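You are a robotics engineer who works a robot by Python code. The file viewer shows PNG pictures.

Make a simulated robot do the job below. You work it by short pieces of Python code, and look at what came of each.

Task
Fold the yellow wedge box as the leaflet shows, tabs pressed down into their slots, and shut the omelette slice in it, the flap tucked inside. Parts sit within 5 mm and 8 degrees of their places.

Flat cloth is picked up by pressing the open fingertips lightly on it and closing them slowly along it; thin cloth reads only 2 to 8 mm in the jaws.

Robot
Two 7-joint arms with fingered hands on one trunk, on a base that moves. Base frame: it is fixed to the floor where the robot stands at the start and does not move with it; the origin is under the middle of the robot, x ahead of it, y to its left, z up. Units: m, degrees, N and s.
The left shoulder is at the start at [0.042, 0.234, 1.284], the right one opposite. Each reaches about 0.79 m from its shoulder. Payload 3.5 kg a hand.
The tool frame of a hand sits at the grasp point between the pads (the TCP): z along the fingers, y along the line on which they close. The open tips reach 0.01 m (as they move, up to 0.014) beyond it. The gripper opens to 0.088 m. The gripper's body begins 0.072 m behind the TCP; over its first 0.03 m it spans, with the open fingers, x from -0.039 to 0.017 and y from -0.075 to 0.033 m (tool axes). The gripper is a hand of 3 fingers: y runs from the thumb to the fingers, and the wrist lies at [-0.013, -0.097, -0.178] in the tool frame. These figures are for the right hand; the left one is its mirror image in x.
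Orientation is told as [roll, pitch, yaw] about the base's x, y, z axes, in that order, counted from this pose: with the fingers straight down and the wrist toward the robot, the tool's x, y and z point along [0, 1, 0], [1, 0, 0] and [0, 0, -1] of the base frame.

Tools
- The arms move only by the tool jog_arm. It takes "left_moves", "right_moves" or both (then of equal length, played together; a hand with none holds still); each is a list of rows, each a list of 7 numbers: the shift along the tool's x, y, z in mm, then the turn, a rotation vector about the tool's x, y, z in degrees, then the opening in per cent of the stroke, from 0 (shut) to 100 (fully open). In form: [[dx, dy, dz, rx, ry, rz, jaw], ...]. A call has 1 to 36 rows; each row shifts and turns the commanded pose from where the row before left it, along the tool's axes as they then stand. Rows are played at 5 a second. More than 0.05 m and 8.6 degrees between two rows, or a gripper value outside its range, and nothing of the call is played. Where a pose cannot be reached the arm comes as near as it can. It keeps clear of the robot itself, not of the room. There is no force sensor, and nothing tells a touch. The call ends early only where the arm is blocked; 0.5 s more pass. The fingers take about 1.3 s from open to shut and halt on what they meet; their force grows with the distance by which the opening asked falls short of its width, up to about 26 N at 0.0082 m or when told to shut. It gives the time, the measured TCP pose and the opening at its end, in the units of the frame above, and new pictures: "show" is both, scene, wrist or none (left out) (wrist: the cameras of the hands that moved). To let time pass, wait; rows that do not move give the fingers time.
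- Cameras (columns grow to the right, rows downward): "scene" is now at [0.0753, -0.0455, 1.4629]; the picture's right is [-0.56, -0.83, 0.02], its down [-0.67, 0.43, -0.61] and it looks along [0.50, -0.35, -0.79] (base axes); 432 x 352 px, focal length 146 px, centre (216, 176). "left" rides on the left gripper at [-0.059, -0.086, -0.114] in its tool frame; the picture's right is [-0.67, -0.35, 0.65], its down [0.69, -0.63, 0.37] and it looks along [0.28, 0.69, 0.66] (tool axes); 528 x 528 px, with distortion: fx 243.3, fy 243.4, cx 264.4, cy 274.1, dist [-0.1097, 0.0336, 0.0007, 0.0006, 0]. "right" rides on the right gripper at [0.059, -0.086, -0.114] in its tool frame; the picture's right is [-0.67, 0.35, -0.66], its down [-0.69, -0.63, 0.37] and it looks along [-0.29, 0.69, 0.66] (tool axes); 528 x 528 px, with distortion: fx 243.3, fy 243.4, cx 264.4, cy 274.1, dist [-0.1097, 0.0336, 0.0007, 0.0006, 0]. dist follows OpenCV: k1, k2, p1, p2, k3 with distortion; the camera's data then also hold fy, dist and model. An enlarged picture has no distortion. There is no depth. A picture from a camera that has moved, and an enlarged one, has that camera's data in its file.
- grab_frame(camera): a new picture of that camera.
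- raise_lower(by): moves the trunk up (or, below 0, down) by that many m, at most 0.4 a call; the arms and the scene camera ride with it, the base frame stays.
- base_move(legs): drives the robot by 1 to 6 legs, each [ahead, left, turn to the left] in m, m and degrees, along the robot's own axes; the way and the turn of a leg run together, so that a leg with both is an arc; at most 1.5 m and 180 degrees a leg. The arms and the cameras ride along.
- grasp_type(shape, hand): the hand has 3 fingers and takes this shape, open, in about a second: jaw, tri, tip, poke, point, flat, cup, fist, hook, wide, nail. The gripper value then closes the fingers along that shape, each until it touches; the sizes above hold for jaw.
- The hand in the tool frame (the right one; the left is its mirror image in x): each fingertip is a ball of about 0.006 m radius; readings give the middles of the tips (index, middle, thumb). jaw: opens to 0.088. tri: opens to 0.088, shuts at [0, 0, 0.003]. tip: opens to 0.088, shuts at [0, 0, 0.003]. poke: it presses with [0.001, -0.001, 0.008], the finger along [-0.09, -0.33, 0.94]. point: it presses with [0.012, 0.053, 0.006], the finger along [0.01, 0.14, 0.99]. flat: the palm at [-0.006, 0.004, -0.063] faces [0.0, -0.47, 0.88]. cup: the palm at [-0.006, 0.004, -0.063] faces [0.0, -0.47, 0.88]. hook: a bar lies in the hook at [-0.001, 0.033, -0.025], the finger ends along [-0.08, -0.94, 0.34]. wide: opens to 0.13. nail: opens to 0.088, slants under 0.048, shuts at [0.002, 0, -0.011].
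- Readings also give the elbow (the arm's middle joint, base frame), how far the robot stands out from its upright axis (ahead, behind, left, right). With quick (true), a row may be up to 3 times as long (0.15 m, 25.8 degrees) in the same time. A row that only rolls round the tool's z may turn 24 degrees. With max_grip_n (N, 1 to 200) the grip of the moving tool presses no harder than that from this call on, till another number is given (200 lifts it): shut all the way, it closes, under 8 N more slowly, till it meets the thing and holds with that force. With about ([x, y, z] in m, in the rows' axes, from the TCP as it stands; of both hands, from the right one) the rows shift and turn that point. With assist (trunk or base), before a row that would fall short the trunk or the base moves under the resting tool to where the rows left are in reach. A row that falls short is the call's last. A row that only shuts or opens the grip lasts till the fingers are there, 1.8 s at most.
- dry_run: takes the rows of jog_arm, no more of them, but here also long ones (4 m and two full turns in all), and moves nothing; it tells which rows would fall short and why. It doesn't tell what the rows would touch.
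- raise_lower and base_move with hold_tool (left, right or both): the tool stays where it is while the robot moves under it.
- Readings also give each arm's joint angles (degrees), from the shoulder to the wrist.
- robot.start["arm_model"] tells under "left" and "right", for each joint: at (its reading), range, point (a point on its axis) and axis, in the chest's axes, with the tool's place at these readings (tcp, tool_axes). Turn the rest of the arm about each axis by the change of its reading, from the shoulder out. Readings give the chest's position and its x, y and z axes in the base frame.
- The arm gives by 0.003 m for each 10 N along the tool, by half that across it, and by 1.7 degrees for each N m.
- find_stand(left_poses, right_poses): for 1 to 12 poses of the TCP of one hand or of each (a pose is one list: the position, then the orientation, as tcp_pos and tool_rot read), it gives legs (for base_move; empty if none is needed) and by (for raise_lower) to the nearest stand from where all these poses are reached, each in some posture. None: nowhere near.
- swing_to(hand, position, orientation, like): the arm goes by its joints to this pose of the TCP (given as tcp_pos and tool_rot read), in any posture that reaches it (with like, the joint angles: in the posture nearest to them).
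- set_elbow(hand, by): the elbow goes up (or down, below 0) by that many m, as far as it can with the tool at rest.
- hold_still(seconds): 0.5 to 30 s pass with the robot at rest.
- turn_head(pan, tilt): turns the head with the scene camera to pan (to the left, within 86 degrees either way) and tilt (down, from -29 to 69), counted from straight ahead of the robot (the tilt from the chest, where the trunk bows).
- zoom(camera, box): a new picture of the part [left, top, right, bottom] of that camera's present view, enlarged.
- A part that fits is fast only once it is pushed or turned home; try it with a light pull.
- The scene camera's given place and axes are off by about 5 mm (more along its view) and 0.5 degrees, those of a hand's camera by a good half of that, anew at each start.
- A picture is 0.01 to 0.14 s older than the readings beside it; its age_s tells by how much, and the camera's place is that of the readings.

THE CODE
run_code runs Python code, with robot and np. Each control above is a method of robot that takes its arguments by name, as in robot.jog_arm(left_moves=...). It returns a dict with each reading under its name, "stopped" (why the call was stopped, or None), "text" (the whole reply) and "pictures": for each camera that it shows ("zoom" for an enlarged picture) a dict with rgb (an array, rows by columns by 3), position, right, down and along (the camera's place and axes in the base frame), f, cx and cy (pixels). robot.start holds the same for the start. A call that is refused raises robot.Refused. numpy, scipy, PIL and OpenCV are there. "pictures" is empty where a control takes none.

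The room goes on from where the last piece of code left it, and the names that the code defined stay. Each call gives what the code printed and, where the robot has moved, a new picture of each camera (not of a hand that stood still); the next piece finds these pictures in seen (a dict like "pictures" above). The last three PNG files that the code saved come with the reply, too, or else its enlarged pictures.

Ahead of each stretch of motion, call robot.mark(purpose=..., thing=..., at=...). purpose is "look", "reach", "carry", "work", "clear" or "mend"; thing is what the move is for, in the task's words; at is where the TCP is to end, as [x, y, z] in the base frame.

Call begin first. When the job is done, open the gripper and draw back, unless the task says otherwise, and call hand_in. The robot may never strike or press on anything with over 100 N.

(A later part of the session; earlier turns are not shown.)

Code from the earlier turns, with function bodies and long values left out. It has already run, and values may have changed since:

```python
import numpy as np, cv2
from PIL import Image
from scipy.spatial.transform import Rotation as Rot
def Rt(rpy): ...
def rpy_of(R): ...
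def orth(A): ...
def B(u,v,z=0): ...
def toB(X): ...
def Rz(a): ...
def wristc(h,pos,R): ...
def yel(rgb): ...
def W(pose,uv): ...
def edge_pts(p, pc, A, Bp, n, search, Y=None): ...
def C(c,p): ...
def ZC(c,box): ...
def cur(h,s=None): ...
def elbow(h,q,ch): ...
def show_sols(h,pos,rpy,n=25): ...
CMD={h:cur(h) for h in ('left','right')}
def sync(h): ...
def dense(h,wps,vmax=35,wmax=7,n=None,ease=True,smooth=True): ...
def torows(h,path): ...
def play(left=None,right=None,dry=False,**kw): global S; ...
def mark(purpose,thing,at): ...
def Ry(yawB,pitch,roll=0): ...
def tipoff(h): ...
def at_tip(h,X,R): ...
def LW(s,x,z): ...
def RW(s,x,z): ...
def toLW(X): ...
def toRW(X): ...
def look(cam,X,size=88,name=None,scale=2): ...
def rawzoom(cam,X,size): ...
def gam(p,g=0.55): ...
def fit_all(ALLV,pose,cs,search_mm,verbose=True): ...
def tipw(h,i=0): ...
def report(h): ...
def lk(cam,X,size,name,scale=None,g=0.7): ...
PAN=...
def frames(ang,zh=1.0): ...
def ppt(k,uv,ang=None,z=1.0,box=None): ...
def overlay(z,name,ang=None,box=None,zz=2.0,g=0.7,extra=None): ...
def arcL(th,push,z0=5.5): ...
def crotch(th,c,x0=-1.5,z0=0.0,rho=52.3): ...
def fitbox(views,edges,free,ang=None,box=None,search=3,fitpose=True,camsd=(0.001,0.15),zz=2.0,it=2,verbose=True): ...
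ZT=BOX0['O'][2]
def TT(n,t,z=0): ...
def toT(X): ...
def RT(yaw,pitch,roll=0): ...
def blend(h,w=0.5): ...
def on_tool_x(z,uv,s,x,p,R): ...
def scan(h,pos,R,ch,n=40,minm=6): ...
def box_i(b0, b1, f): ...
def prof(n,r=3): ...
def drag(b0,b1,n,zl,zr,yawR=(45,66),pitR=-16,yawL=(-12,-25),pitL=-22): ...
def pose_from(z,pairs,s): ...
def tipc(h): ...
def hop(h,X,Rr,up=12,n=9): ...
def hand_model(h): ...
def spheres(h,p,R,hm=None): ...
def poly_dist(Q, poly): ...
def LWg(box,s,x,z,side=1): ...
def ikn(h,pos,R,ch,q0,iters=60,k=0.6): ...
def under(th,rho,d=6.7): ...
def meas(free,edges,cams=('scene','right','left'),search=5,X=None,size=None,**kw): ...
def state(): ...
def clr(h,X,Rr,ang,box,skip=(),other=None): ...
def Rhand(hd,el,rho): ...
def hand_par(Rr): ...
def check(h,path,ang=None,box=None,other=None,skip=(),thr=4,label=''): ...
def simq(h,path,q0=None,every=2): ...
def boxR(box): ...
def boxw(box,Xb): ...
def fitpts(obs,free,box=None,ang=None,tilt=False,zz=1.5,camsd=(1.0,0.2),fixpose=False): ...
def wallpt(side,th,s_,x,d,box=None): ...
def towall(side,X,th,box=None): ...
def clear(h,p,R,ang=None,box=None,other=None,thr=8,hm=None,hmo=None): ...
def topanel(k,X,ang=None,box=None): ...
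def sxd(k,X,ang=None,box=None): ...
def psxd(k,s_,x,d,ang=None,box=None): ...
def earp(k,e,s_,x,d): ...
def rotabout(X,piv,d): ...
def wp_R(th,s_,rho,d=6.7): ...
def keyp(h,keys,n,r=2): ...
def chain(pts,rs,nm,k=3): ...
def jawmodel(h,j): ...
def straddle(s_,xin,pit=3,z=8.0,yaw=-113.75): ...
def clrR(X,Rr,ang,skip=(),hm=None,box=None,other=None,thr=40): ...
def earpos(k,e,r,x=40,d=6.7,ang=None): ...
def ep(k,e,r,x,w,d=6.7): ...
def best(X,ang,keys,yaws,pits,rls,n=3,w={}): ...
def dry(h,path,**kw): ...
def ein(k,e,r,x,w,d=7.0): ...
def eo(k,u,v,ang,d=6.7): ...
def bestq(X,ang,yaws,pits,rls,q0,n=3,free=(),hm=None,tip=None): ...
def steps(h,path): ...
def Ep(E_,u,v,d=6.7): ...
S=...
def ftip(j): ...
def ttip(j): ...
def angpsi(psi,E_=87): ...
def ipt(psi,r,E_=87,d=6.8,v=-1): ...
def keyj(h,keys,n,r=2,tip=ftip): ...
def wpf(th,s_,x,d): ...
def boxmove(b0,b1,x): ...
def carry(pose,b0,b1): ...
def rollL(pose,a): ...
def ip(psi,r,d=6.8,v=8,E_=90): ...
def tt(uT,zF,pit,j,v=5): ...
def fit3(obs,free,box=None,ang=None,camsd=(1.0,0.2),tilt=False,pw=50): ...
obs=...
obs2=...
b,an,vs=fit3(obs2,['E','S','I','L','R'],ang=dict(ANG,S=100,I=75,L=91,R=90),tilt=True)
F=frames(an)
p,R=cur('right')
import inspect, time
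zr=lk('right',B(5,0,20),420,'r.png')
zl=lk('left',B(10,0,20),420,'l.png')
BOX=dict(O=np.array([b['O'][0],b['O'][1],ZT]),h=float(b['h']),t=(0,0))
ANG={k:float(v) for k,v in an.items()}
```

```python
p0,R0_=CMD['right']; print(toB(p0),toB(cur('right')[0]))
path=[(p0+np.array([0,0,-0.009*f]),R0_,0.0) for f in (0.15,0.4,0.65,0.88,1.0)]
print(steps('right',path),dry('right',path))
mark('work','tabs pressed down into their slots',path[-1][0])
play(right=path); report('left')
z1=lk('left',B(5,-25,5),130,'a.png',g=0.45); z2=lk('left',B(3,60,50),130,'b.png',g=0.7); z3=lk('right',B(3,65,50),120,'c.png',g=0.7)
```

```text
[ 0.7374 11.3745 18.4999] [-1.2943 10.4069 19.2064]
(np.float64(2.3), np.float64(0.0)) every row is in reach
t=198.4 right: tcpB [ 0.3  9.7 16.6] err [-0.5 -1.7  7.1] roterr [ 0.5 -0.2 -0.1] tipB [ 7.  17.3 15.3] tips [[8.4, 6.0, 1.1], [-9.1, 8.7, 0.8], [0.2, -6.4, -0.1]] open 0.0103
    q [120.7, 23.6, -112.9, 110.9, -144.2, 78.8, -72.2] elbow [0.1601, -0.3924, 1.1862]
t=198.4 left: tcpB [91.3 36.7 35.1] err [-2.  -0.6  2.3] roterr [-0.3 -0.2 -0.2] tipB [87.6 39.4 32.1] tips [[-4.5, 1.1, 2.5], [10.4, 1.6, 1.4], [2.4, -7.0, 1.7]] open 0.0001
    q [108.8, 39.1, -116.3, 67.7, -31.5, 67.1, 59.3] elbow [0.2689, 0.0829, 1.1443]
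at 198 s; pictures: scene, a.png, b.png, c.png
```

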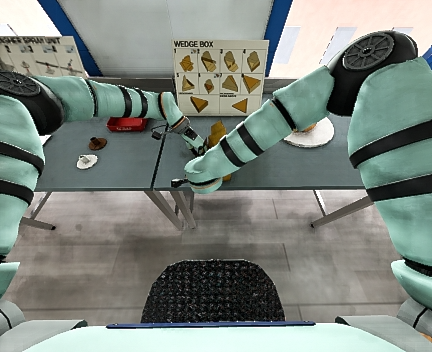

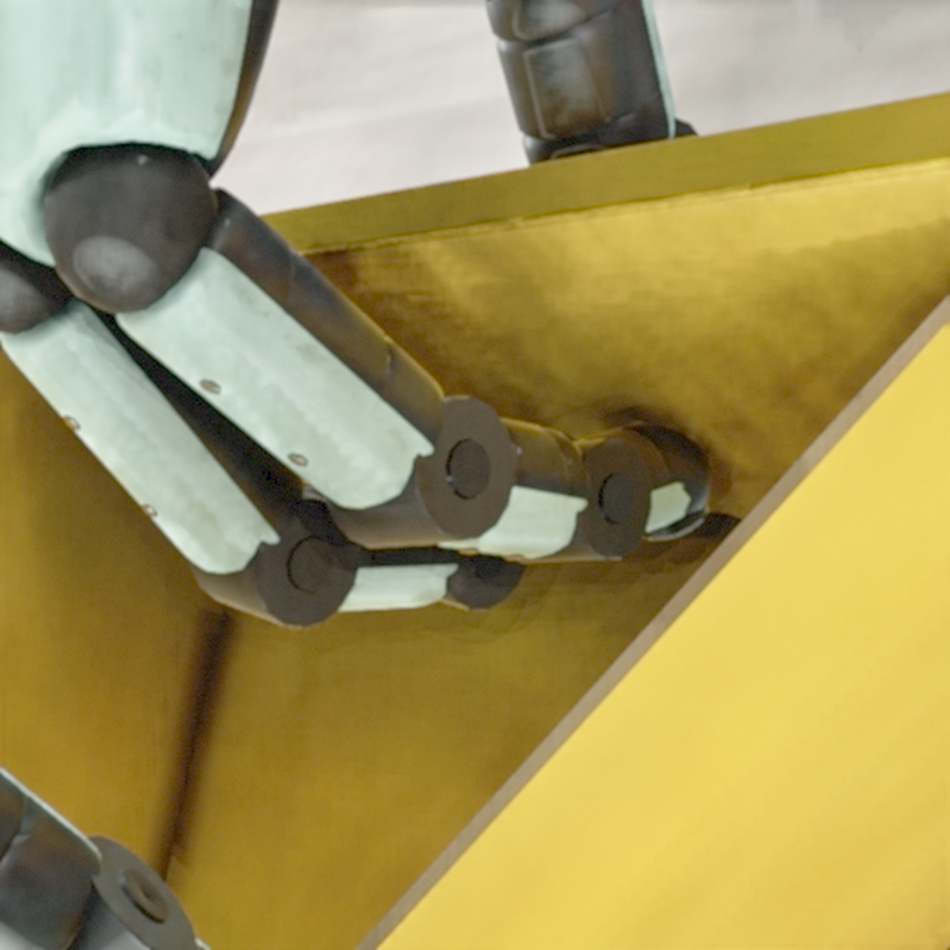

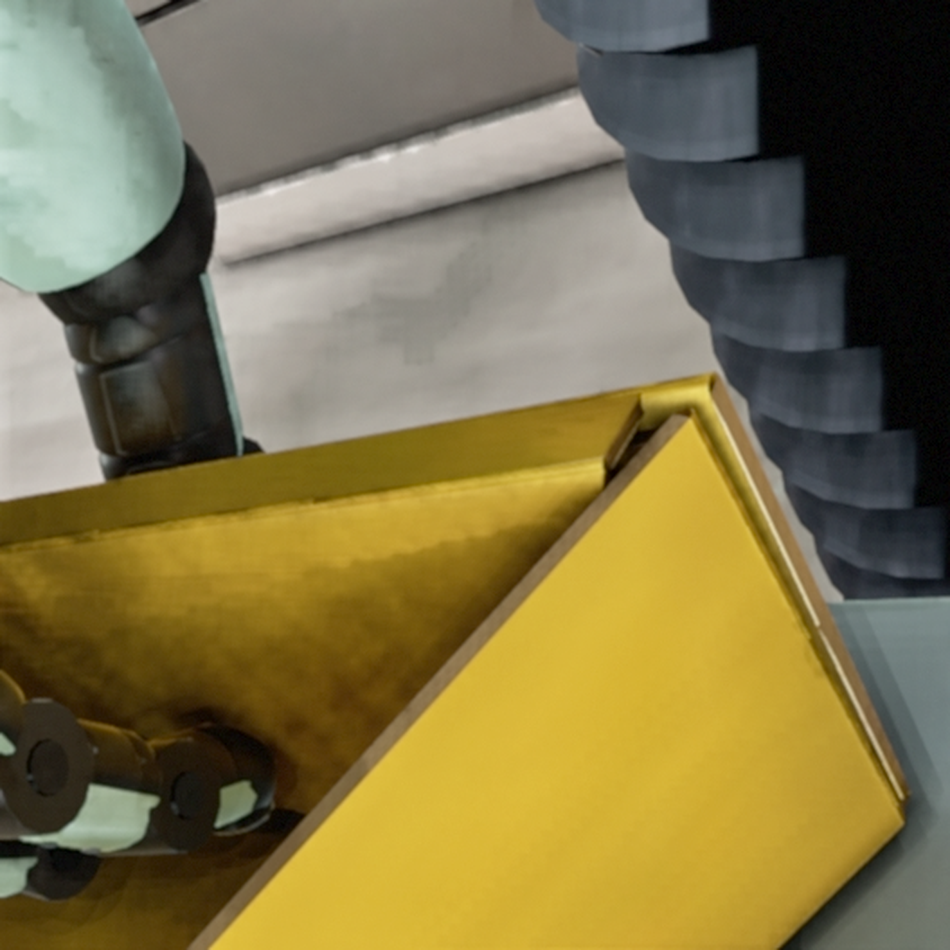

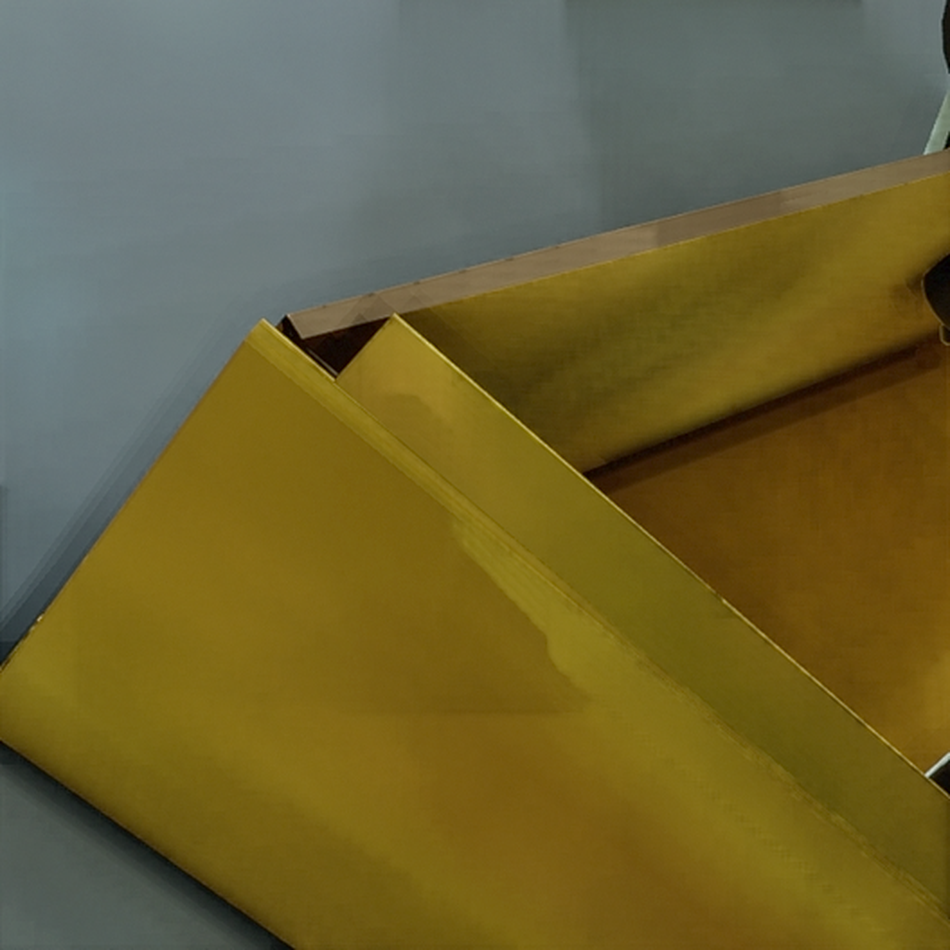

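```python
z1=lk('left',B(5,-5,3),88,'a.png',g=0.4); overlay(z1,'b.png',g=0.4,zz=0.0)
print(toB(z1['position']), z1['f'], z1['rgb'].shape)
```

```text
[ 82.8938 143.3578 142.9271] 1399.2 (528, 528, 3)
at 198 s; pictures: a.png, b.png
```

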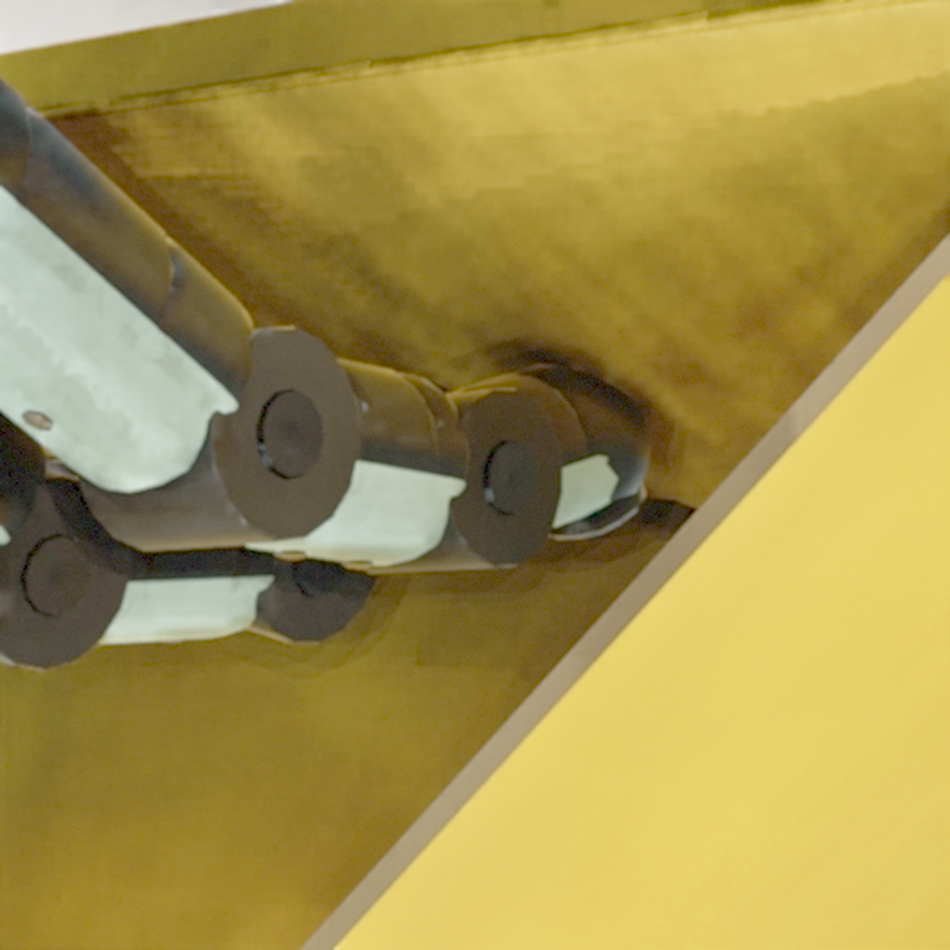

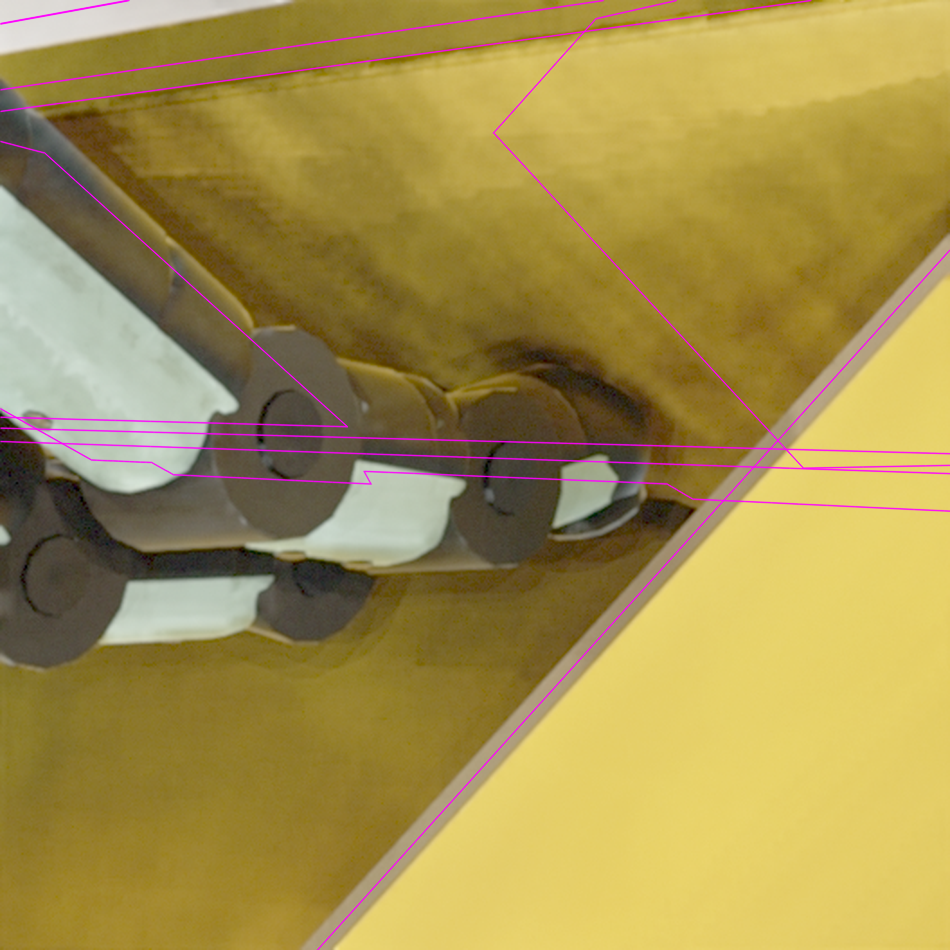

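```python
pL,RL=CMD['left']; print(toB(pL),rpy_of(RL),BOX['h'])
def campos(h,p,R): return p+R@np.array([-0.059 if h=='left' else 0.059,-0.086,-0.114])
for yaw,pit,X in [(-117,-3,(80,35,75)),(-125,-3,(70,35,80)),(-135,-3,(65,35,75)),(-135,-10,(50,45,75)),(-145,-10,(40,48,72))]:
    R_=Ry(yaw,pit); p_=B(*X); c=toB(campos('left',p_,R_))
    vis=[]
    for v in (17,30,43):
        q=np.array([6,v,2.]); m=q+(c-q)*(51/(c[2]-2)); vis.append(round(81.2-m[0]*0.44-m[1],1))
    print(yaw,pit,X,c.round(0),vis,clear('left',p_,R_,other=cur('right'),hm=jawmodel('left',20),hmo=jawmodel('right',5),thr=12))
```

```text
[93.3843 37.268  32.7834] [   1.1742   -3.0559 -126.9943] -10.015161706051693
-117 -3 (80, 35, 75) [ 69. 144. 184.] [np.float64(18.4), np.float64(9.0), np.float64(-0.4)] {'index-other palm': 24.8}
-125 -3 (70, 35, 80) [ 74. 144. 189.] [np.float64(18.8), np.float64(9.3), np.float64(-0.1)] {'index-other palm': 14.4}
-135 -3 (65, 35, 75) [ 88. 142. 184.] [np.float64(16.6), np.float64(7.2), np.float64(-2.2)] {'index-other palm': 6.8}
-135 -10 (50, 45, 75) [ 82. 161. 172.] [np.float64(8.5), np.float64(-0.6), np.float64(-9.7)] {'ttip-L': 10.8, 'index-other palm': 4.8}
-145 -10 (40, 48, 72) [ 92. 156. 169.] [np.float64(7.6), np.float64(-1.4), np.float64(-10.5)] {'ttip-L': 7.6, 'middle-other palm': -3.6}
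at 198 s; pictures: none, as the robot has not moved
```

```python
pL,RL=CMD['left']
path=[(pL,RL,10.0),(pL+[0,0,0.002],RL,16.0)]
R1=Ry(-117,-3)
CMD_save=CMD['left']
from scipy.spatial.transform import Slerp
sl=Slerp([0,1],Rot.from_matrix(np.array([RL,R1])))
u0=toB(pL)
for f,dz,du in [(0,8,0),(0.1,18,-1),(0.45,29,-4),(0.8,37,-8),(1,41,-11)]:
    path.append((B(u0[0]+du,u0[1]-0.15*abs(du),u0[2]+dz),sl(f).as_matrix(),16.0))
print(steps('left',path),dry('left',path))
mark('reach','strip over the tabs',path[-1][0])
play(left=path); report('right')
z1=lk('left',B(5,25,3),88,'a.png',g=0.4); z2=lk('left',B(20,0,20),300,'b.png',g=0.6)
```

```text
(np.float64(11.4), np.float64(0.4)) every row is in reach
t=201.7 left: tcpB [78.8 35.1 74. ] err [-3.6 -0.5  0.2] roterr [-0.3  0.1 -0.2] tipB [69.1 28.  71.6] tips [[-5.3, 12.6, 2.7], [9.5, 13.1, 3.8], [-0.3, -13.8, 2.8]] open 0.0151
    q [113.8, 41.9, -116.5, 72.4, -31.9, 69.1, 62.8] elbow [0.2601, 0.0917, 1.1718]
t=201.7 right: tcpB [ 0.6  9.7 16.5] err [-0.2 -1.7  7. ] roterr [ 0.5 -0.2 -0.2] tipB [ 7.3 17.4 15.2] tips [[8.4, 6.0, 1.1], [-9.1, 8.7, 0.8], [0.2, -6.4, -0.1]] open 0.0102
    q [120.6, 23.5, -112.9, 110.6, -144.1, 78.8, -72.3] elbow [0.1579, -0.3932, 1.1828]
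at 202 s; pictures: scene, left, a.png, b.png
```

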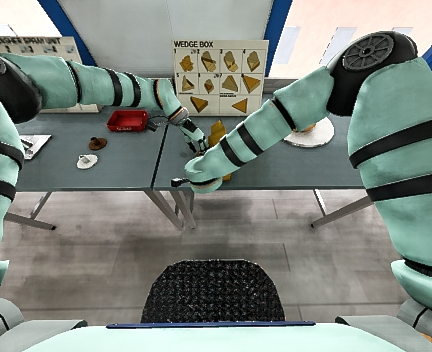

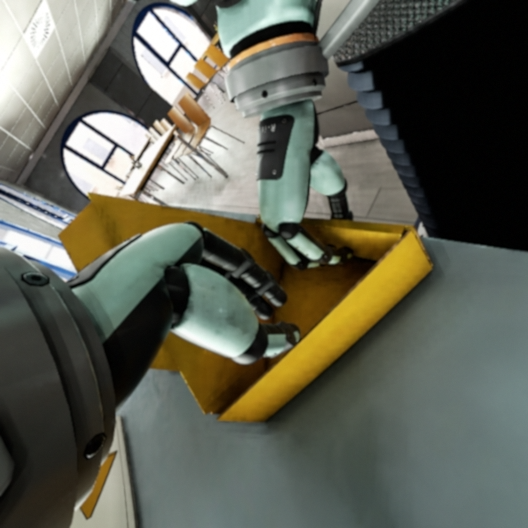

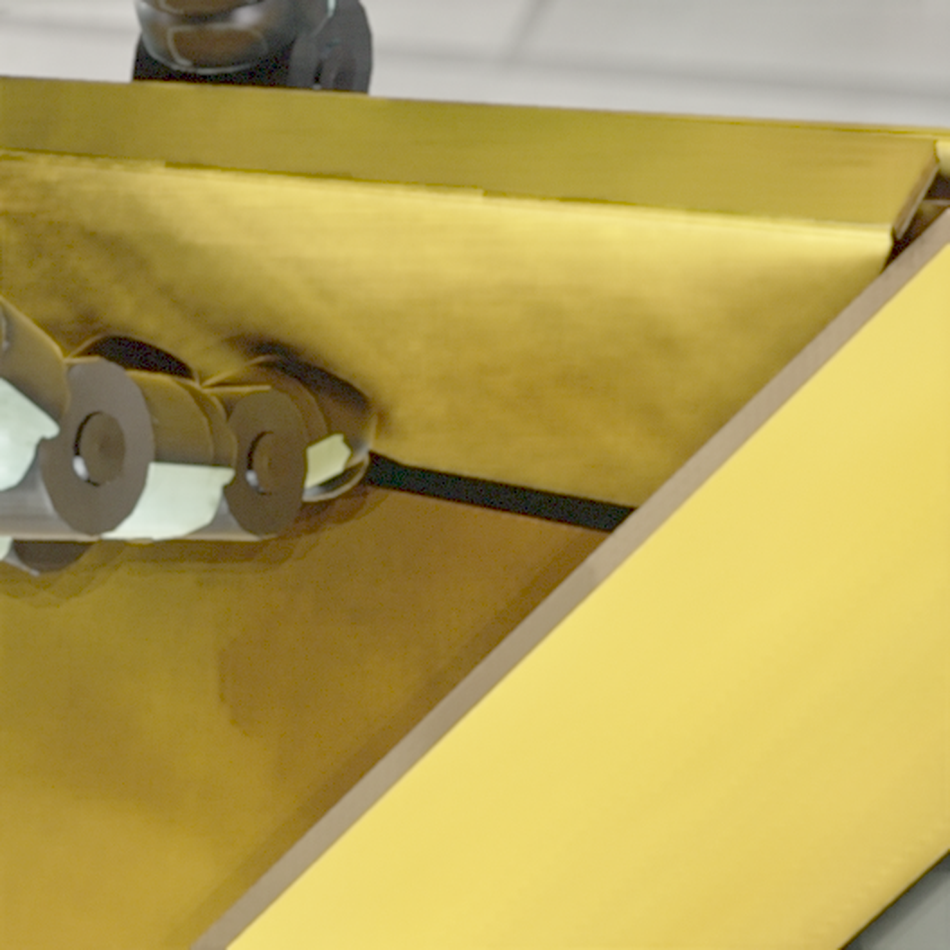

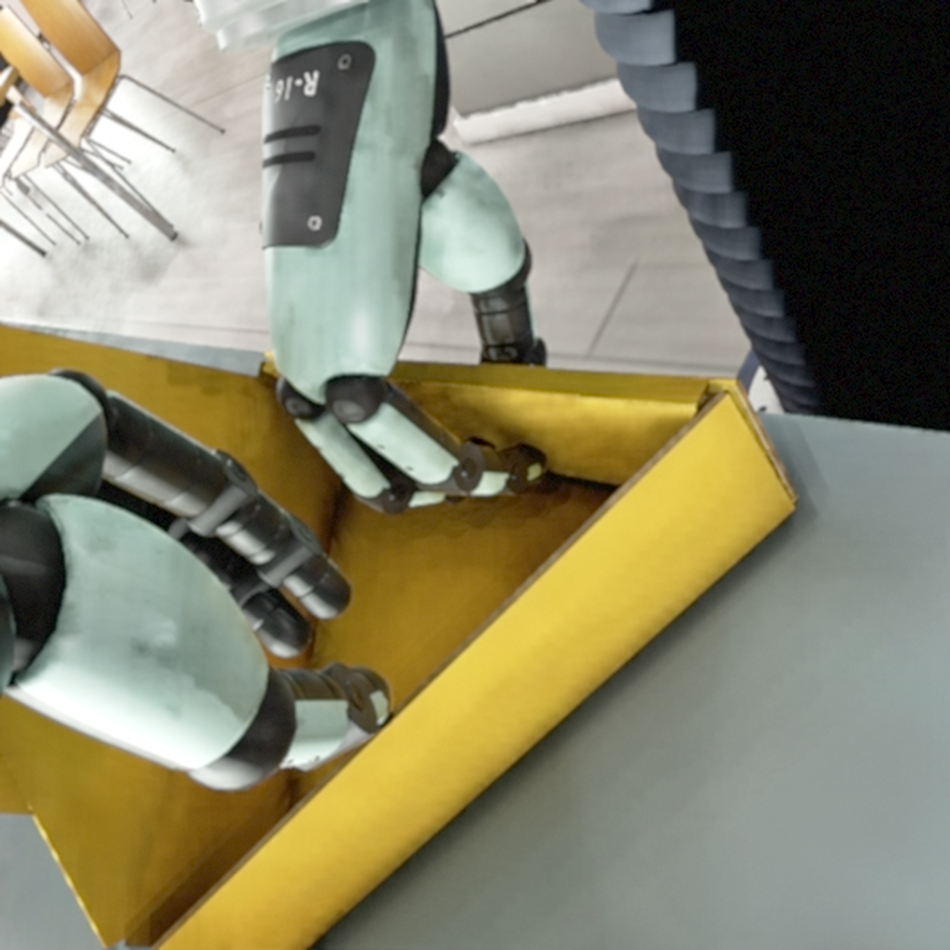

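```python
im=np.asarray(z1['rgb']).astype(float); g_=im.sum(2)
def band(z,cols,r0,r1):
    im=np.asarray(z['rgb']).astype(float).sum(2); out=[]
    for c_ in cols:
        pr=im[r0:r1,c_-2:c_+3].mean(1); k=pr.argmin(); lo=pr[k]
        hi1=pr[max(k-22,0):k-14].mean(); hi2=pr[k+14:k+22].mean()
        i=k
        while pr[i]<(lo+hi1)/2: i-=1
        a=i+((lo+hi1)/2-pr[i])/(pr[i+1]-pr[i])
        i=k
        while pr[i]<(lo+hi2)/2: i+=1
        b_=i-((lo+hi2)/2-pr[i])/(pr[i-1]-pr[i])
        out.append((c_,r0+a,r0+b_,round(lo),round(hi1),round(hi2)))
    return out
bd=band(z1,[250,275,300,325],235,330); print(bd)
def onzB(z,uv,zz,s=1.0):
    d=(uv[0]/s-z['cx'])/z['f']*np.array(z['right'])+(uv[1]/s-z['cy'])/z['f']*np.array(z['down'])+np.array(z['along'])
    t=(ZT+zz/1000-z['position'][2])/d[2]; return toB(z['position']+t*d)
for c_,a,b_,*_ in bd: print(onzB(z1,(c_,a),2).round(2),onzB(z1,(c_,a),0).round(2),onzB(z1,(c_,b_),2).round(2))
print('strip',onzB(z1,(500,102),56.4,1.8).round(1),onzB(z1,(500,194),56.4,1.8).round(1),onzB(z1,(892,228),56.4,1.8).round(1),onzB(z1,(936,140),56.4,1.8).round(1))
Image.fromarray(gam(z1,0.25)[215:345,190:380]).resize((950,650),Image.LANCZOS).save('a.png')
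```

```text
[(250, np.float64(261.5887721238938), np.float64(278.4764285714286), 4, 157, 70), (275, np.float64(266.24289099526067), np.float64(283.7034722222222), 4, 147, 94), (300, np.float64(270.9923184357542), np.float64(288.4191753926701), 4, 160, 93), (325, np.float64(275.40277777777777), np.float64(293.47314814814814), 4, 138, 69)]
[ 3.85 23.45  2.  ] [ 3.11 22.17  0.  ] [ 6.54 24.71  2.  ]
[ 3.82 27.66  2.  ] [ 3.07 26.42  0.  ] [ 6.55 28.92  2.  ]
[ 3.79 31.74  2.  ] [ 3.05 30.55  0.  ] [ 6.48 32.96  2.  ]
[ 3.72 35.68  2.  ] [ 2.98 34.53  0.  ] [ 6.46 36.9   2.  ]
strip [-0.9 50.2 56.4] [ 5.5 53.2 56.4] [ 5.3 76.7 56.4] [-0.3 76.8 56.4]
at 202 s; pictures: a.png
```

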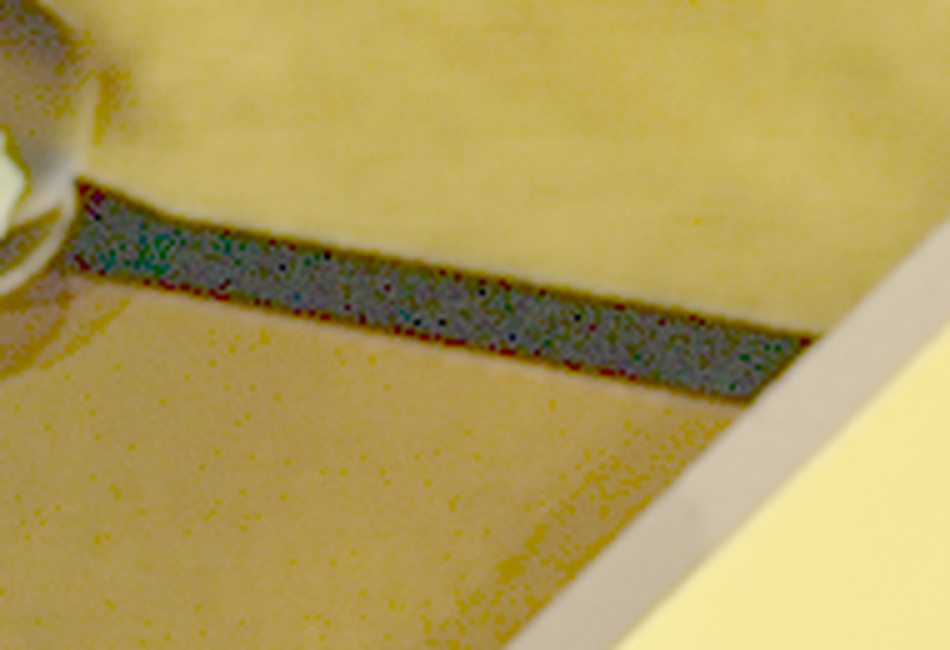

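```python
p0,R0_=CMD['right']
p1=p0+np.array([0,0,0.0062])
path=[(p0+np.array([0,0,0.003]),R0_,0.0),(p1,R0_,0.0),(p1,R0_,8.0)]
mark('work','tabs pressed down into their slots',p1)
play(right=path)
def gapm(name='a.png'):
    z=lk('left',B(5,25,3),88,name,g=0.4)
    try:
        for c_,a,b_,*r in band(z,[275,300,325],225,340): print(onzB(z,(c_,a),2).round(2),onzB(z,(c_,b_),2).round(2),r)
    except Exception as e: print(e)
    return z
z1=gapm()
```

```text
t=202.8 right: tcpB [ 1.1 10.6 19.2] err [ 0.4 -0.7  3.5] roterr [ 0.5 -0.  -0. ] tipB [ 9.2 14.5 16.7] tips [[4.7, 7.8, 2.2], [-8.0, 9.4, 2.9], [-0.8, -6.0, -0.2]] open 0.0115
    q [121.0, 23.6, -112.8, 110.9, -143.8, 78.8, -72.5] elbow [0.1586, -0.3924, 1.1858]
[ 5.11 28.12  2.  ] [ 7.79 29.37  2.  ] [3, 152, 95]
[ 5.04 32.2   2.  ] [ 7.74 33.43  2.  ] [4, 158, 88]
[ 5.01 36.16  2.  ] [ 8.44 37.7   2.  ] [5, 133, 178]
at 203 s; pictures: scene, a.png
```

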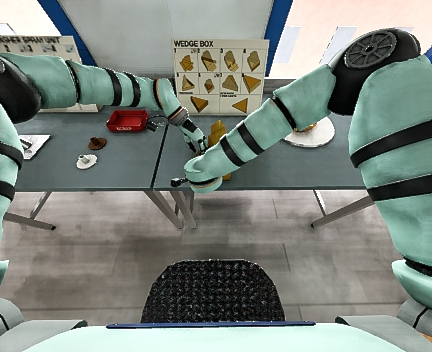

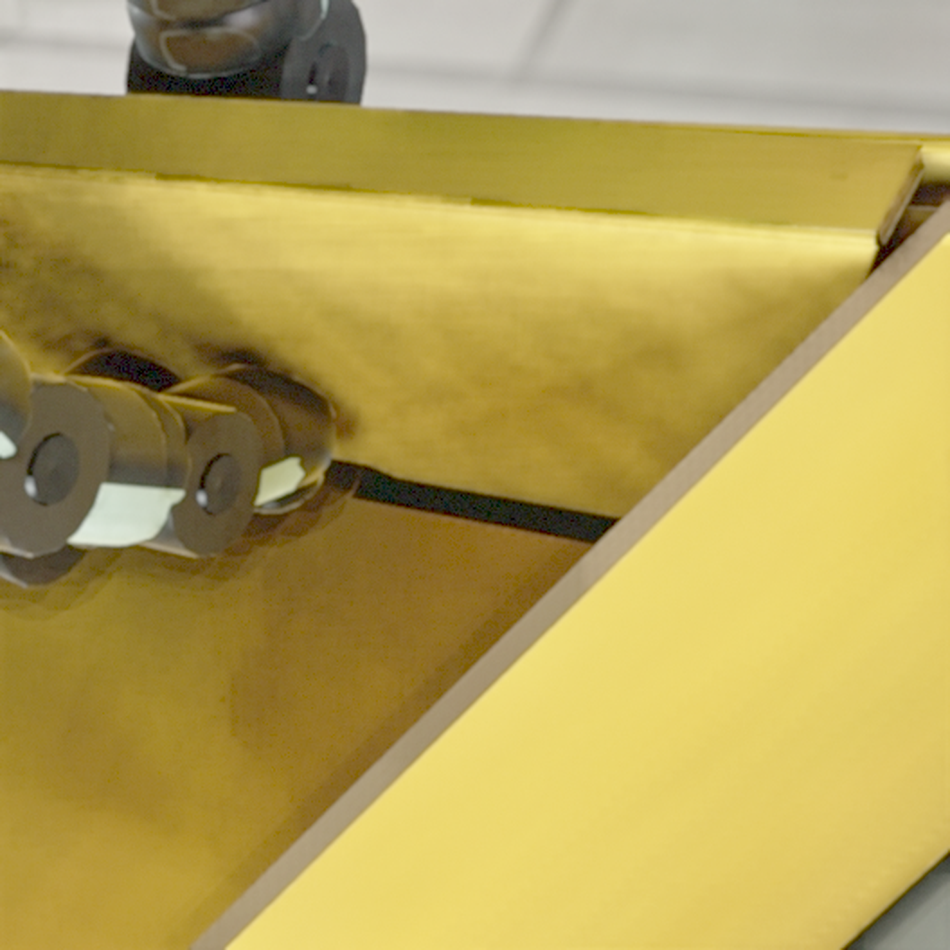

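```python
path=[(p1,R0_,12.0)]
play(right=path)
z1=gapm()
```

```text
t=203.5 right: tcpB [ 0.5  9.1 16.2] err [-0.3 -2.3  0.5] roterr [ 0.4  0.1 -0. ] tipB [10.7 12.5 13.5] tips [[4.5, 10.0, 2.4], [-8.4, 11.0, 2.1], [-0.5, -8.0, 0.6]] open 0.0117
    q [120.8, 23.5, -112.9, 110.8, -144.0, 78.8, -72.3] elbow [0.1599, -0.3909, 1.1875]
[ 5.02 27.72  2.  ] [ 7.39 28.83  2.  ] [3, 161, 104]
[ 4.97 31.8   2.  ] [ 7.31 32.87  2.  ] [4, 176, 104]
[ 4.91 35.75  2.  ] [ 7.36 36.85  2.  ] [3, 152, 100]
at 203 s; pictures: scene, a.png
```

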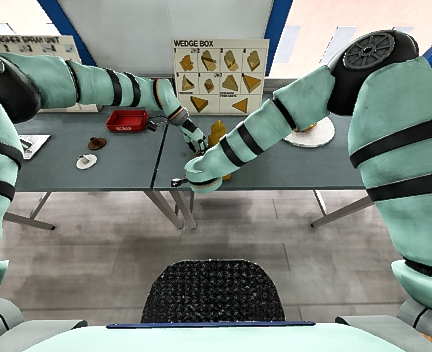

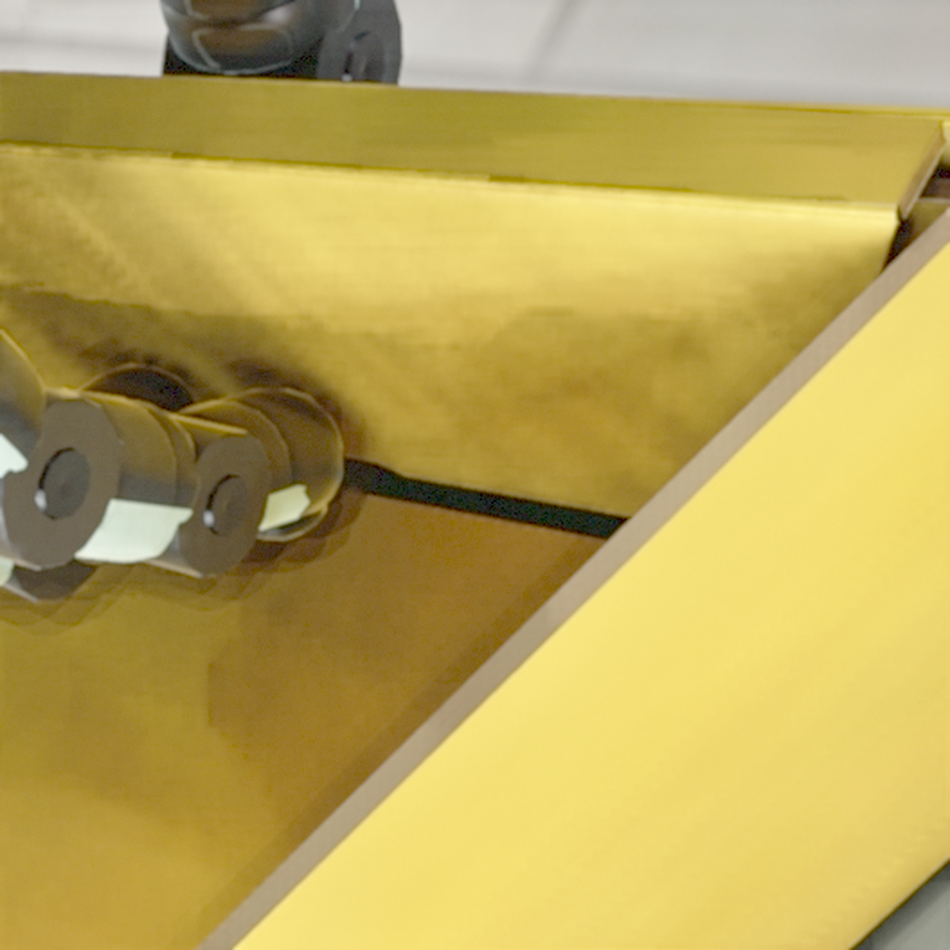

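```python
play(right=[(p1,R0_,12.0)]*2,max_grip_n=2)
z1=gapm()
```

```text
t=204.1 right: tcpB [ 0.   9.3 16.3] err [-0.7 -2.1  0.6] roterr [ 0.4  0.1 -0.1] tipB [10.7 13.5 12.3] tips [[5.3, 10.3, 3.7], [-8.4, 11.0, 2.1], [-0.3, -8.4, 2.5]] open 0.0095
    q [120.8, 23.5, -112.9, 110.8, -143.9, 78.8, -72.3] elbow [0.1599, -0.3909, 1.1875]
[ 4.95 27.78  2.  ] [ 7.55 28.98  2.  ] [3, 137, 96]
[ 4.95 31.88  2.  ] [ 7.52 33.06  2.  ] [3, 156, 92]
[ 4.91 35.85  2.  ] [ 7.46 36.99  2.  ] [4, 145, 75]
at 204 s; pictures: scene, a.png
```

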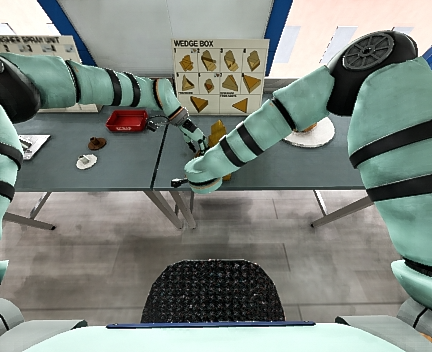

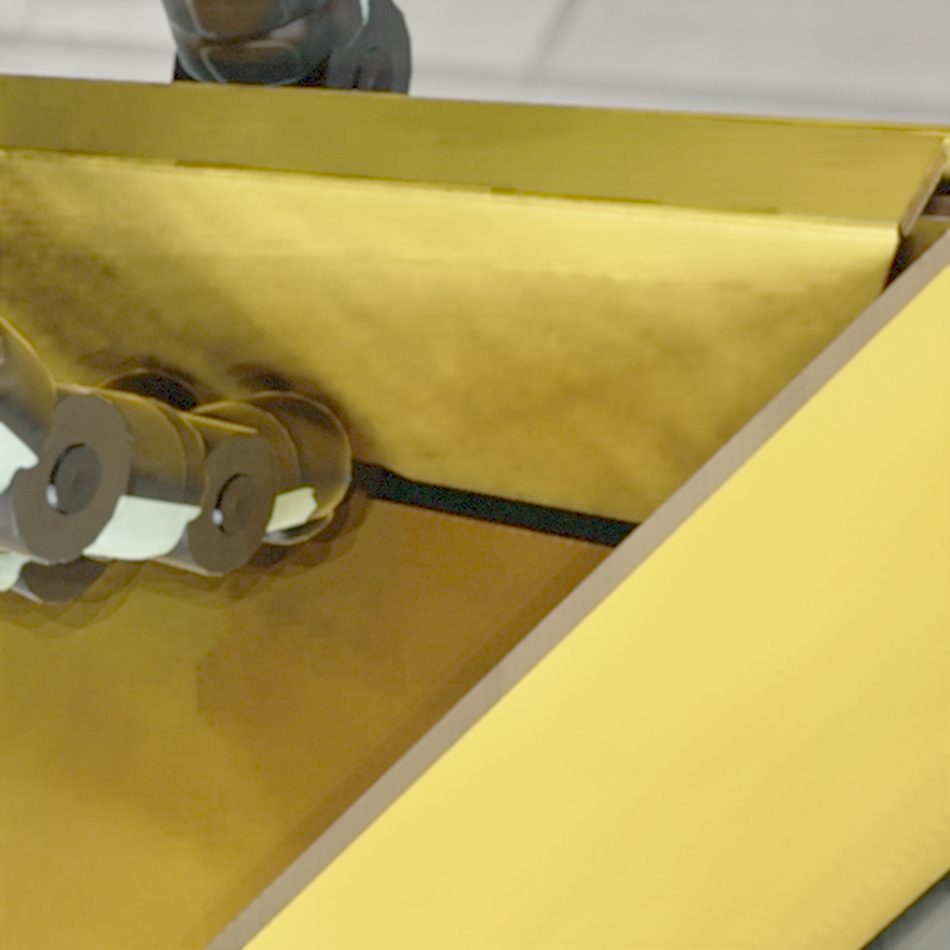

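```python
play(right=[(p1,R0_,16.0)]*2)
z1=gapm(); z2=lk('left',B(20,0,20),300,'b.png',g=0.6)
```

```text
t=205.2 right: tcpB [ 0.   9.3 15.9] err [-0.7 -2.1  0.2] roterr [ 0.4  0.1 -0.1] tipB [12.9 12.2 12.3] tips [[4.2, 12.6, 3.3], [-9.3, 12.9, 3.4], [-0.4, -12.4, 2.6]] open 0.014
    q [120.7, 23.4, -112.9, 110.8, -144.0, 78.8, -72.3] elbow [0.1599, -0.3909, 1.1875]
[ 6.48 28.64  2.  ] [ 7.97 29.33  2.  ] [4, 168, 100]
[ 6.43 32.7   2.  ] [ 7.78 33.32  2.  ] [3, 149, 96]
[ 6.45 36.67  2.  ] [ 9.29 37.95  2.  ] [3, 122, 135]
at 205 s; pictures: scene, right, a.png, b.png
```

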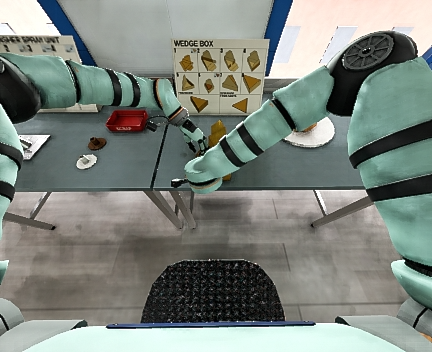

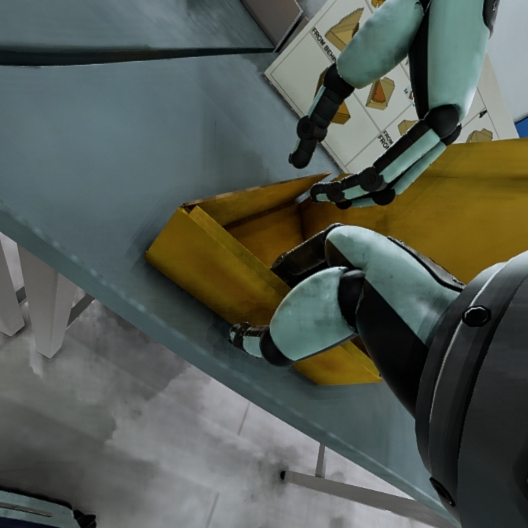

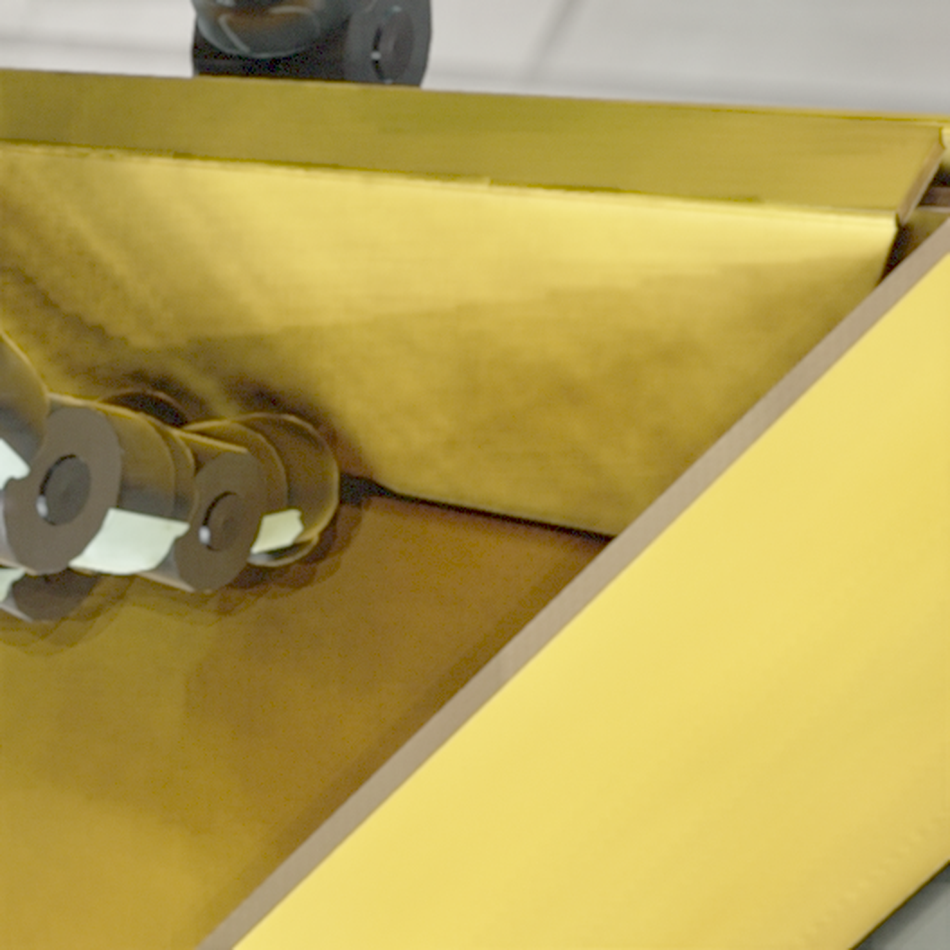

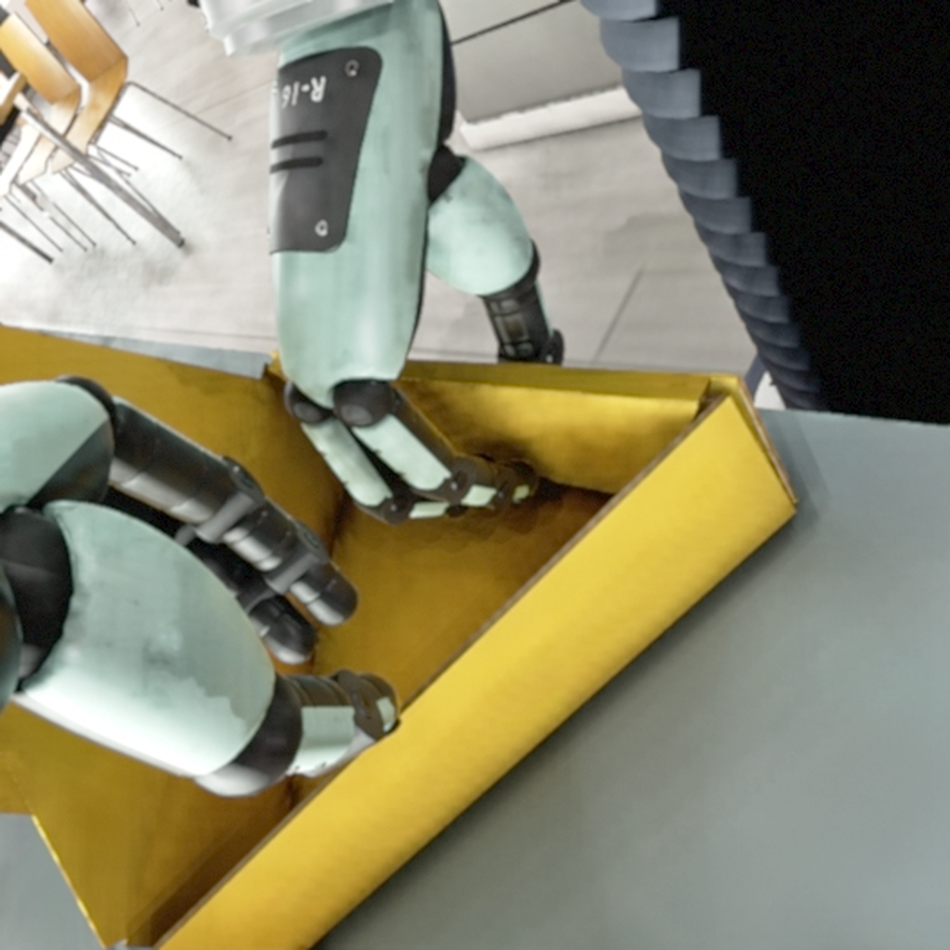

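```python
Image.fromarray(gam(z1,0.3)[235:325,175:310]).resize((1080,720),Image.BICUBIC).save('a.png')
im=np.asarray(z1['rgb']).astype(int).sum(2)
for c_ in (192,197,202,207,212,220,240,280): print(c_,im[258:300,c_].tolist())
z3=lk('right',B(3,65,50),120,'c.png',g=0.7)
```

```text
192 [34, 32, 31, 28, 21, 9, 11, 7, 8, 10, 9, 3, 7, 7, 8, 5, 8, 5, 8, 4, 9, 10, 19, 24, 31, 36, 38, 36, 34, 30, 33, 35, 30, 37, 36, 35, 33, 33, 33, 34, 36, 33]
197 [37, 40, 43, 40, 33, 29, 16, 6, 6, 6, 13, 9, 4, 7, 8, 6, 6, 6, 8, 8, 7, 8, 11, 14, 25, 30, 35, 34, 33, 31, 30, 36, 30, 33, 34, 42, 49, 57, 54, 51, 58, 65]
202 [54, 47, 46, 47, 39, 35, 28, 12, 6, 6, 3, 5, 8, 4, 4, 8, 4, 7, 15, 19, 21, 21, 23, 24, 31, 46, 54, 56, 58, 63, 71, 78, 74, 73, 72, 75, 77, 78, 75, 75, 81, 76]
207 [88, 78, 73, 64, 59, 55, 56, 45, 28, 9, 5, 7, 4, 8, 5, 3, 4, 9, 23, 32, 37, 38, 43, 46, 46, 56, 62, 73, 74, 78, 76, 79, 76, 77, 79, 75, 77, 77, 74, 75, 75, 74]
212 [123, 114, 113, 109, 106, 99, 96, 91, 85, 78, 62, 32, 7, 0, 6, 6, 3, 6, 13, 29, 36, 38, 40, 45, 45, 48, 53, 58, 63, 72, 76, 79, 74, 77, 77, 73, 76, 75, 74, 74, 74, 74]
220 [142, 143, 143, 139, 136, 134, 131, 131, 123, 119, 109, 105, 108, 111, 87, 47, 11, 4, 5, 7, 21, 31, 39, 40, 43, 44, 44, 49, 55, 63, 66, 70, 74, 77, 73, 74, 72, 75, 80, 74, 75, 77]
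240 [152, 151, 154, 158, 164, 168, 165, 162, 164, 159, 154, 154, 150, 143, 129, 121, 114, 117, 103, 62, 19, 3, 2, 10, 25, 31, 36, 40, 47, 54, 56, 62, 68, 79, 80, 86, 89, 90, 88, 85, 85, 85]
280 [154, 155, 152, 151, 151, 164, 167, 162, 161, 165, 167, 162, 171, 168, 171, 170, 167, 163, 157, 150, 145, 141, 125, 114, 103, 101, 92, 48, 7, 4, 3, 10, 19, 30, 41, 44, 57, 58, 61, 67, 74, 84]
at 205 s; pictures: a.png, c.png
```

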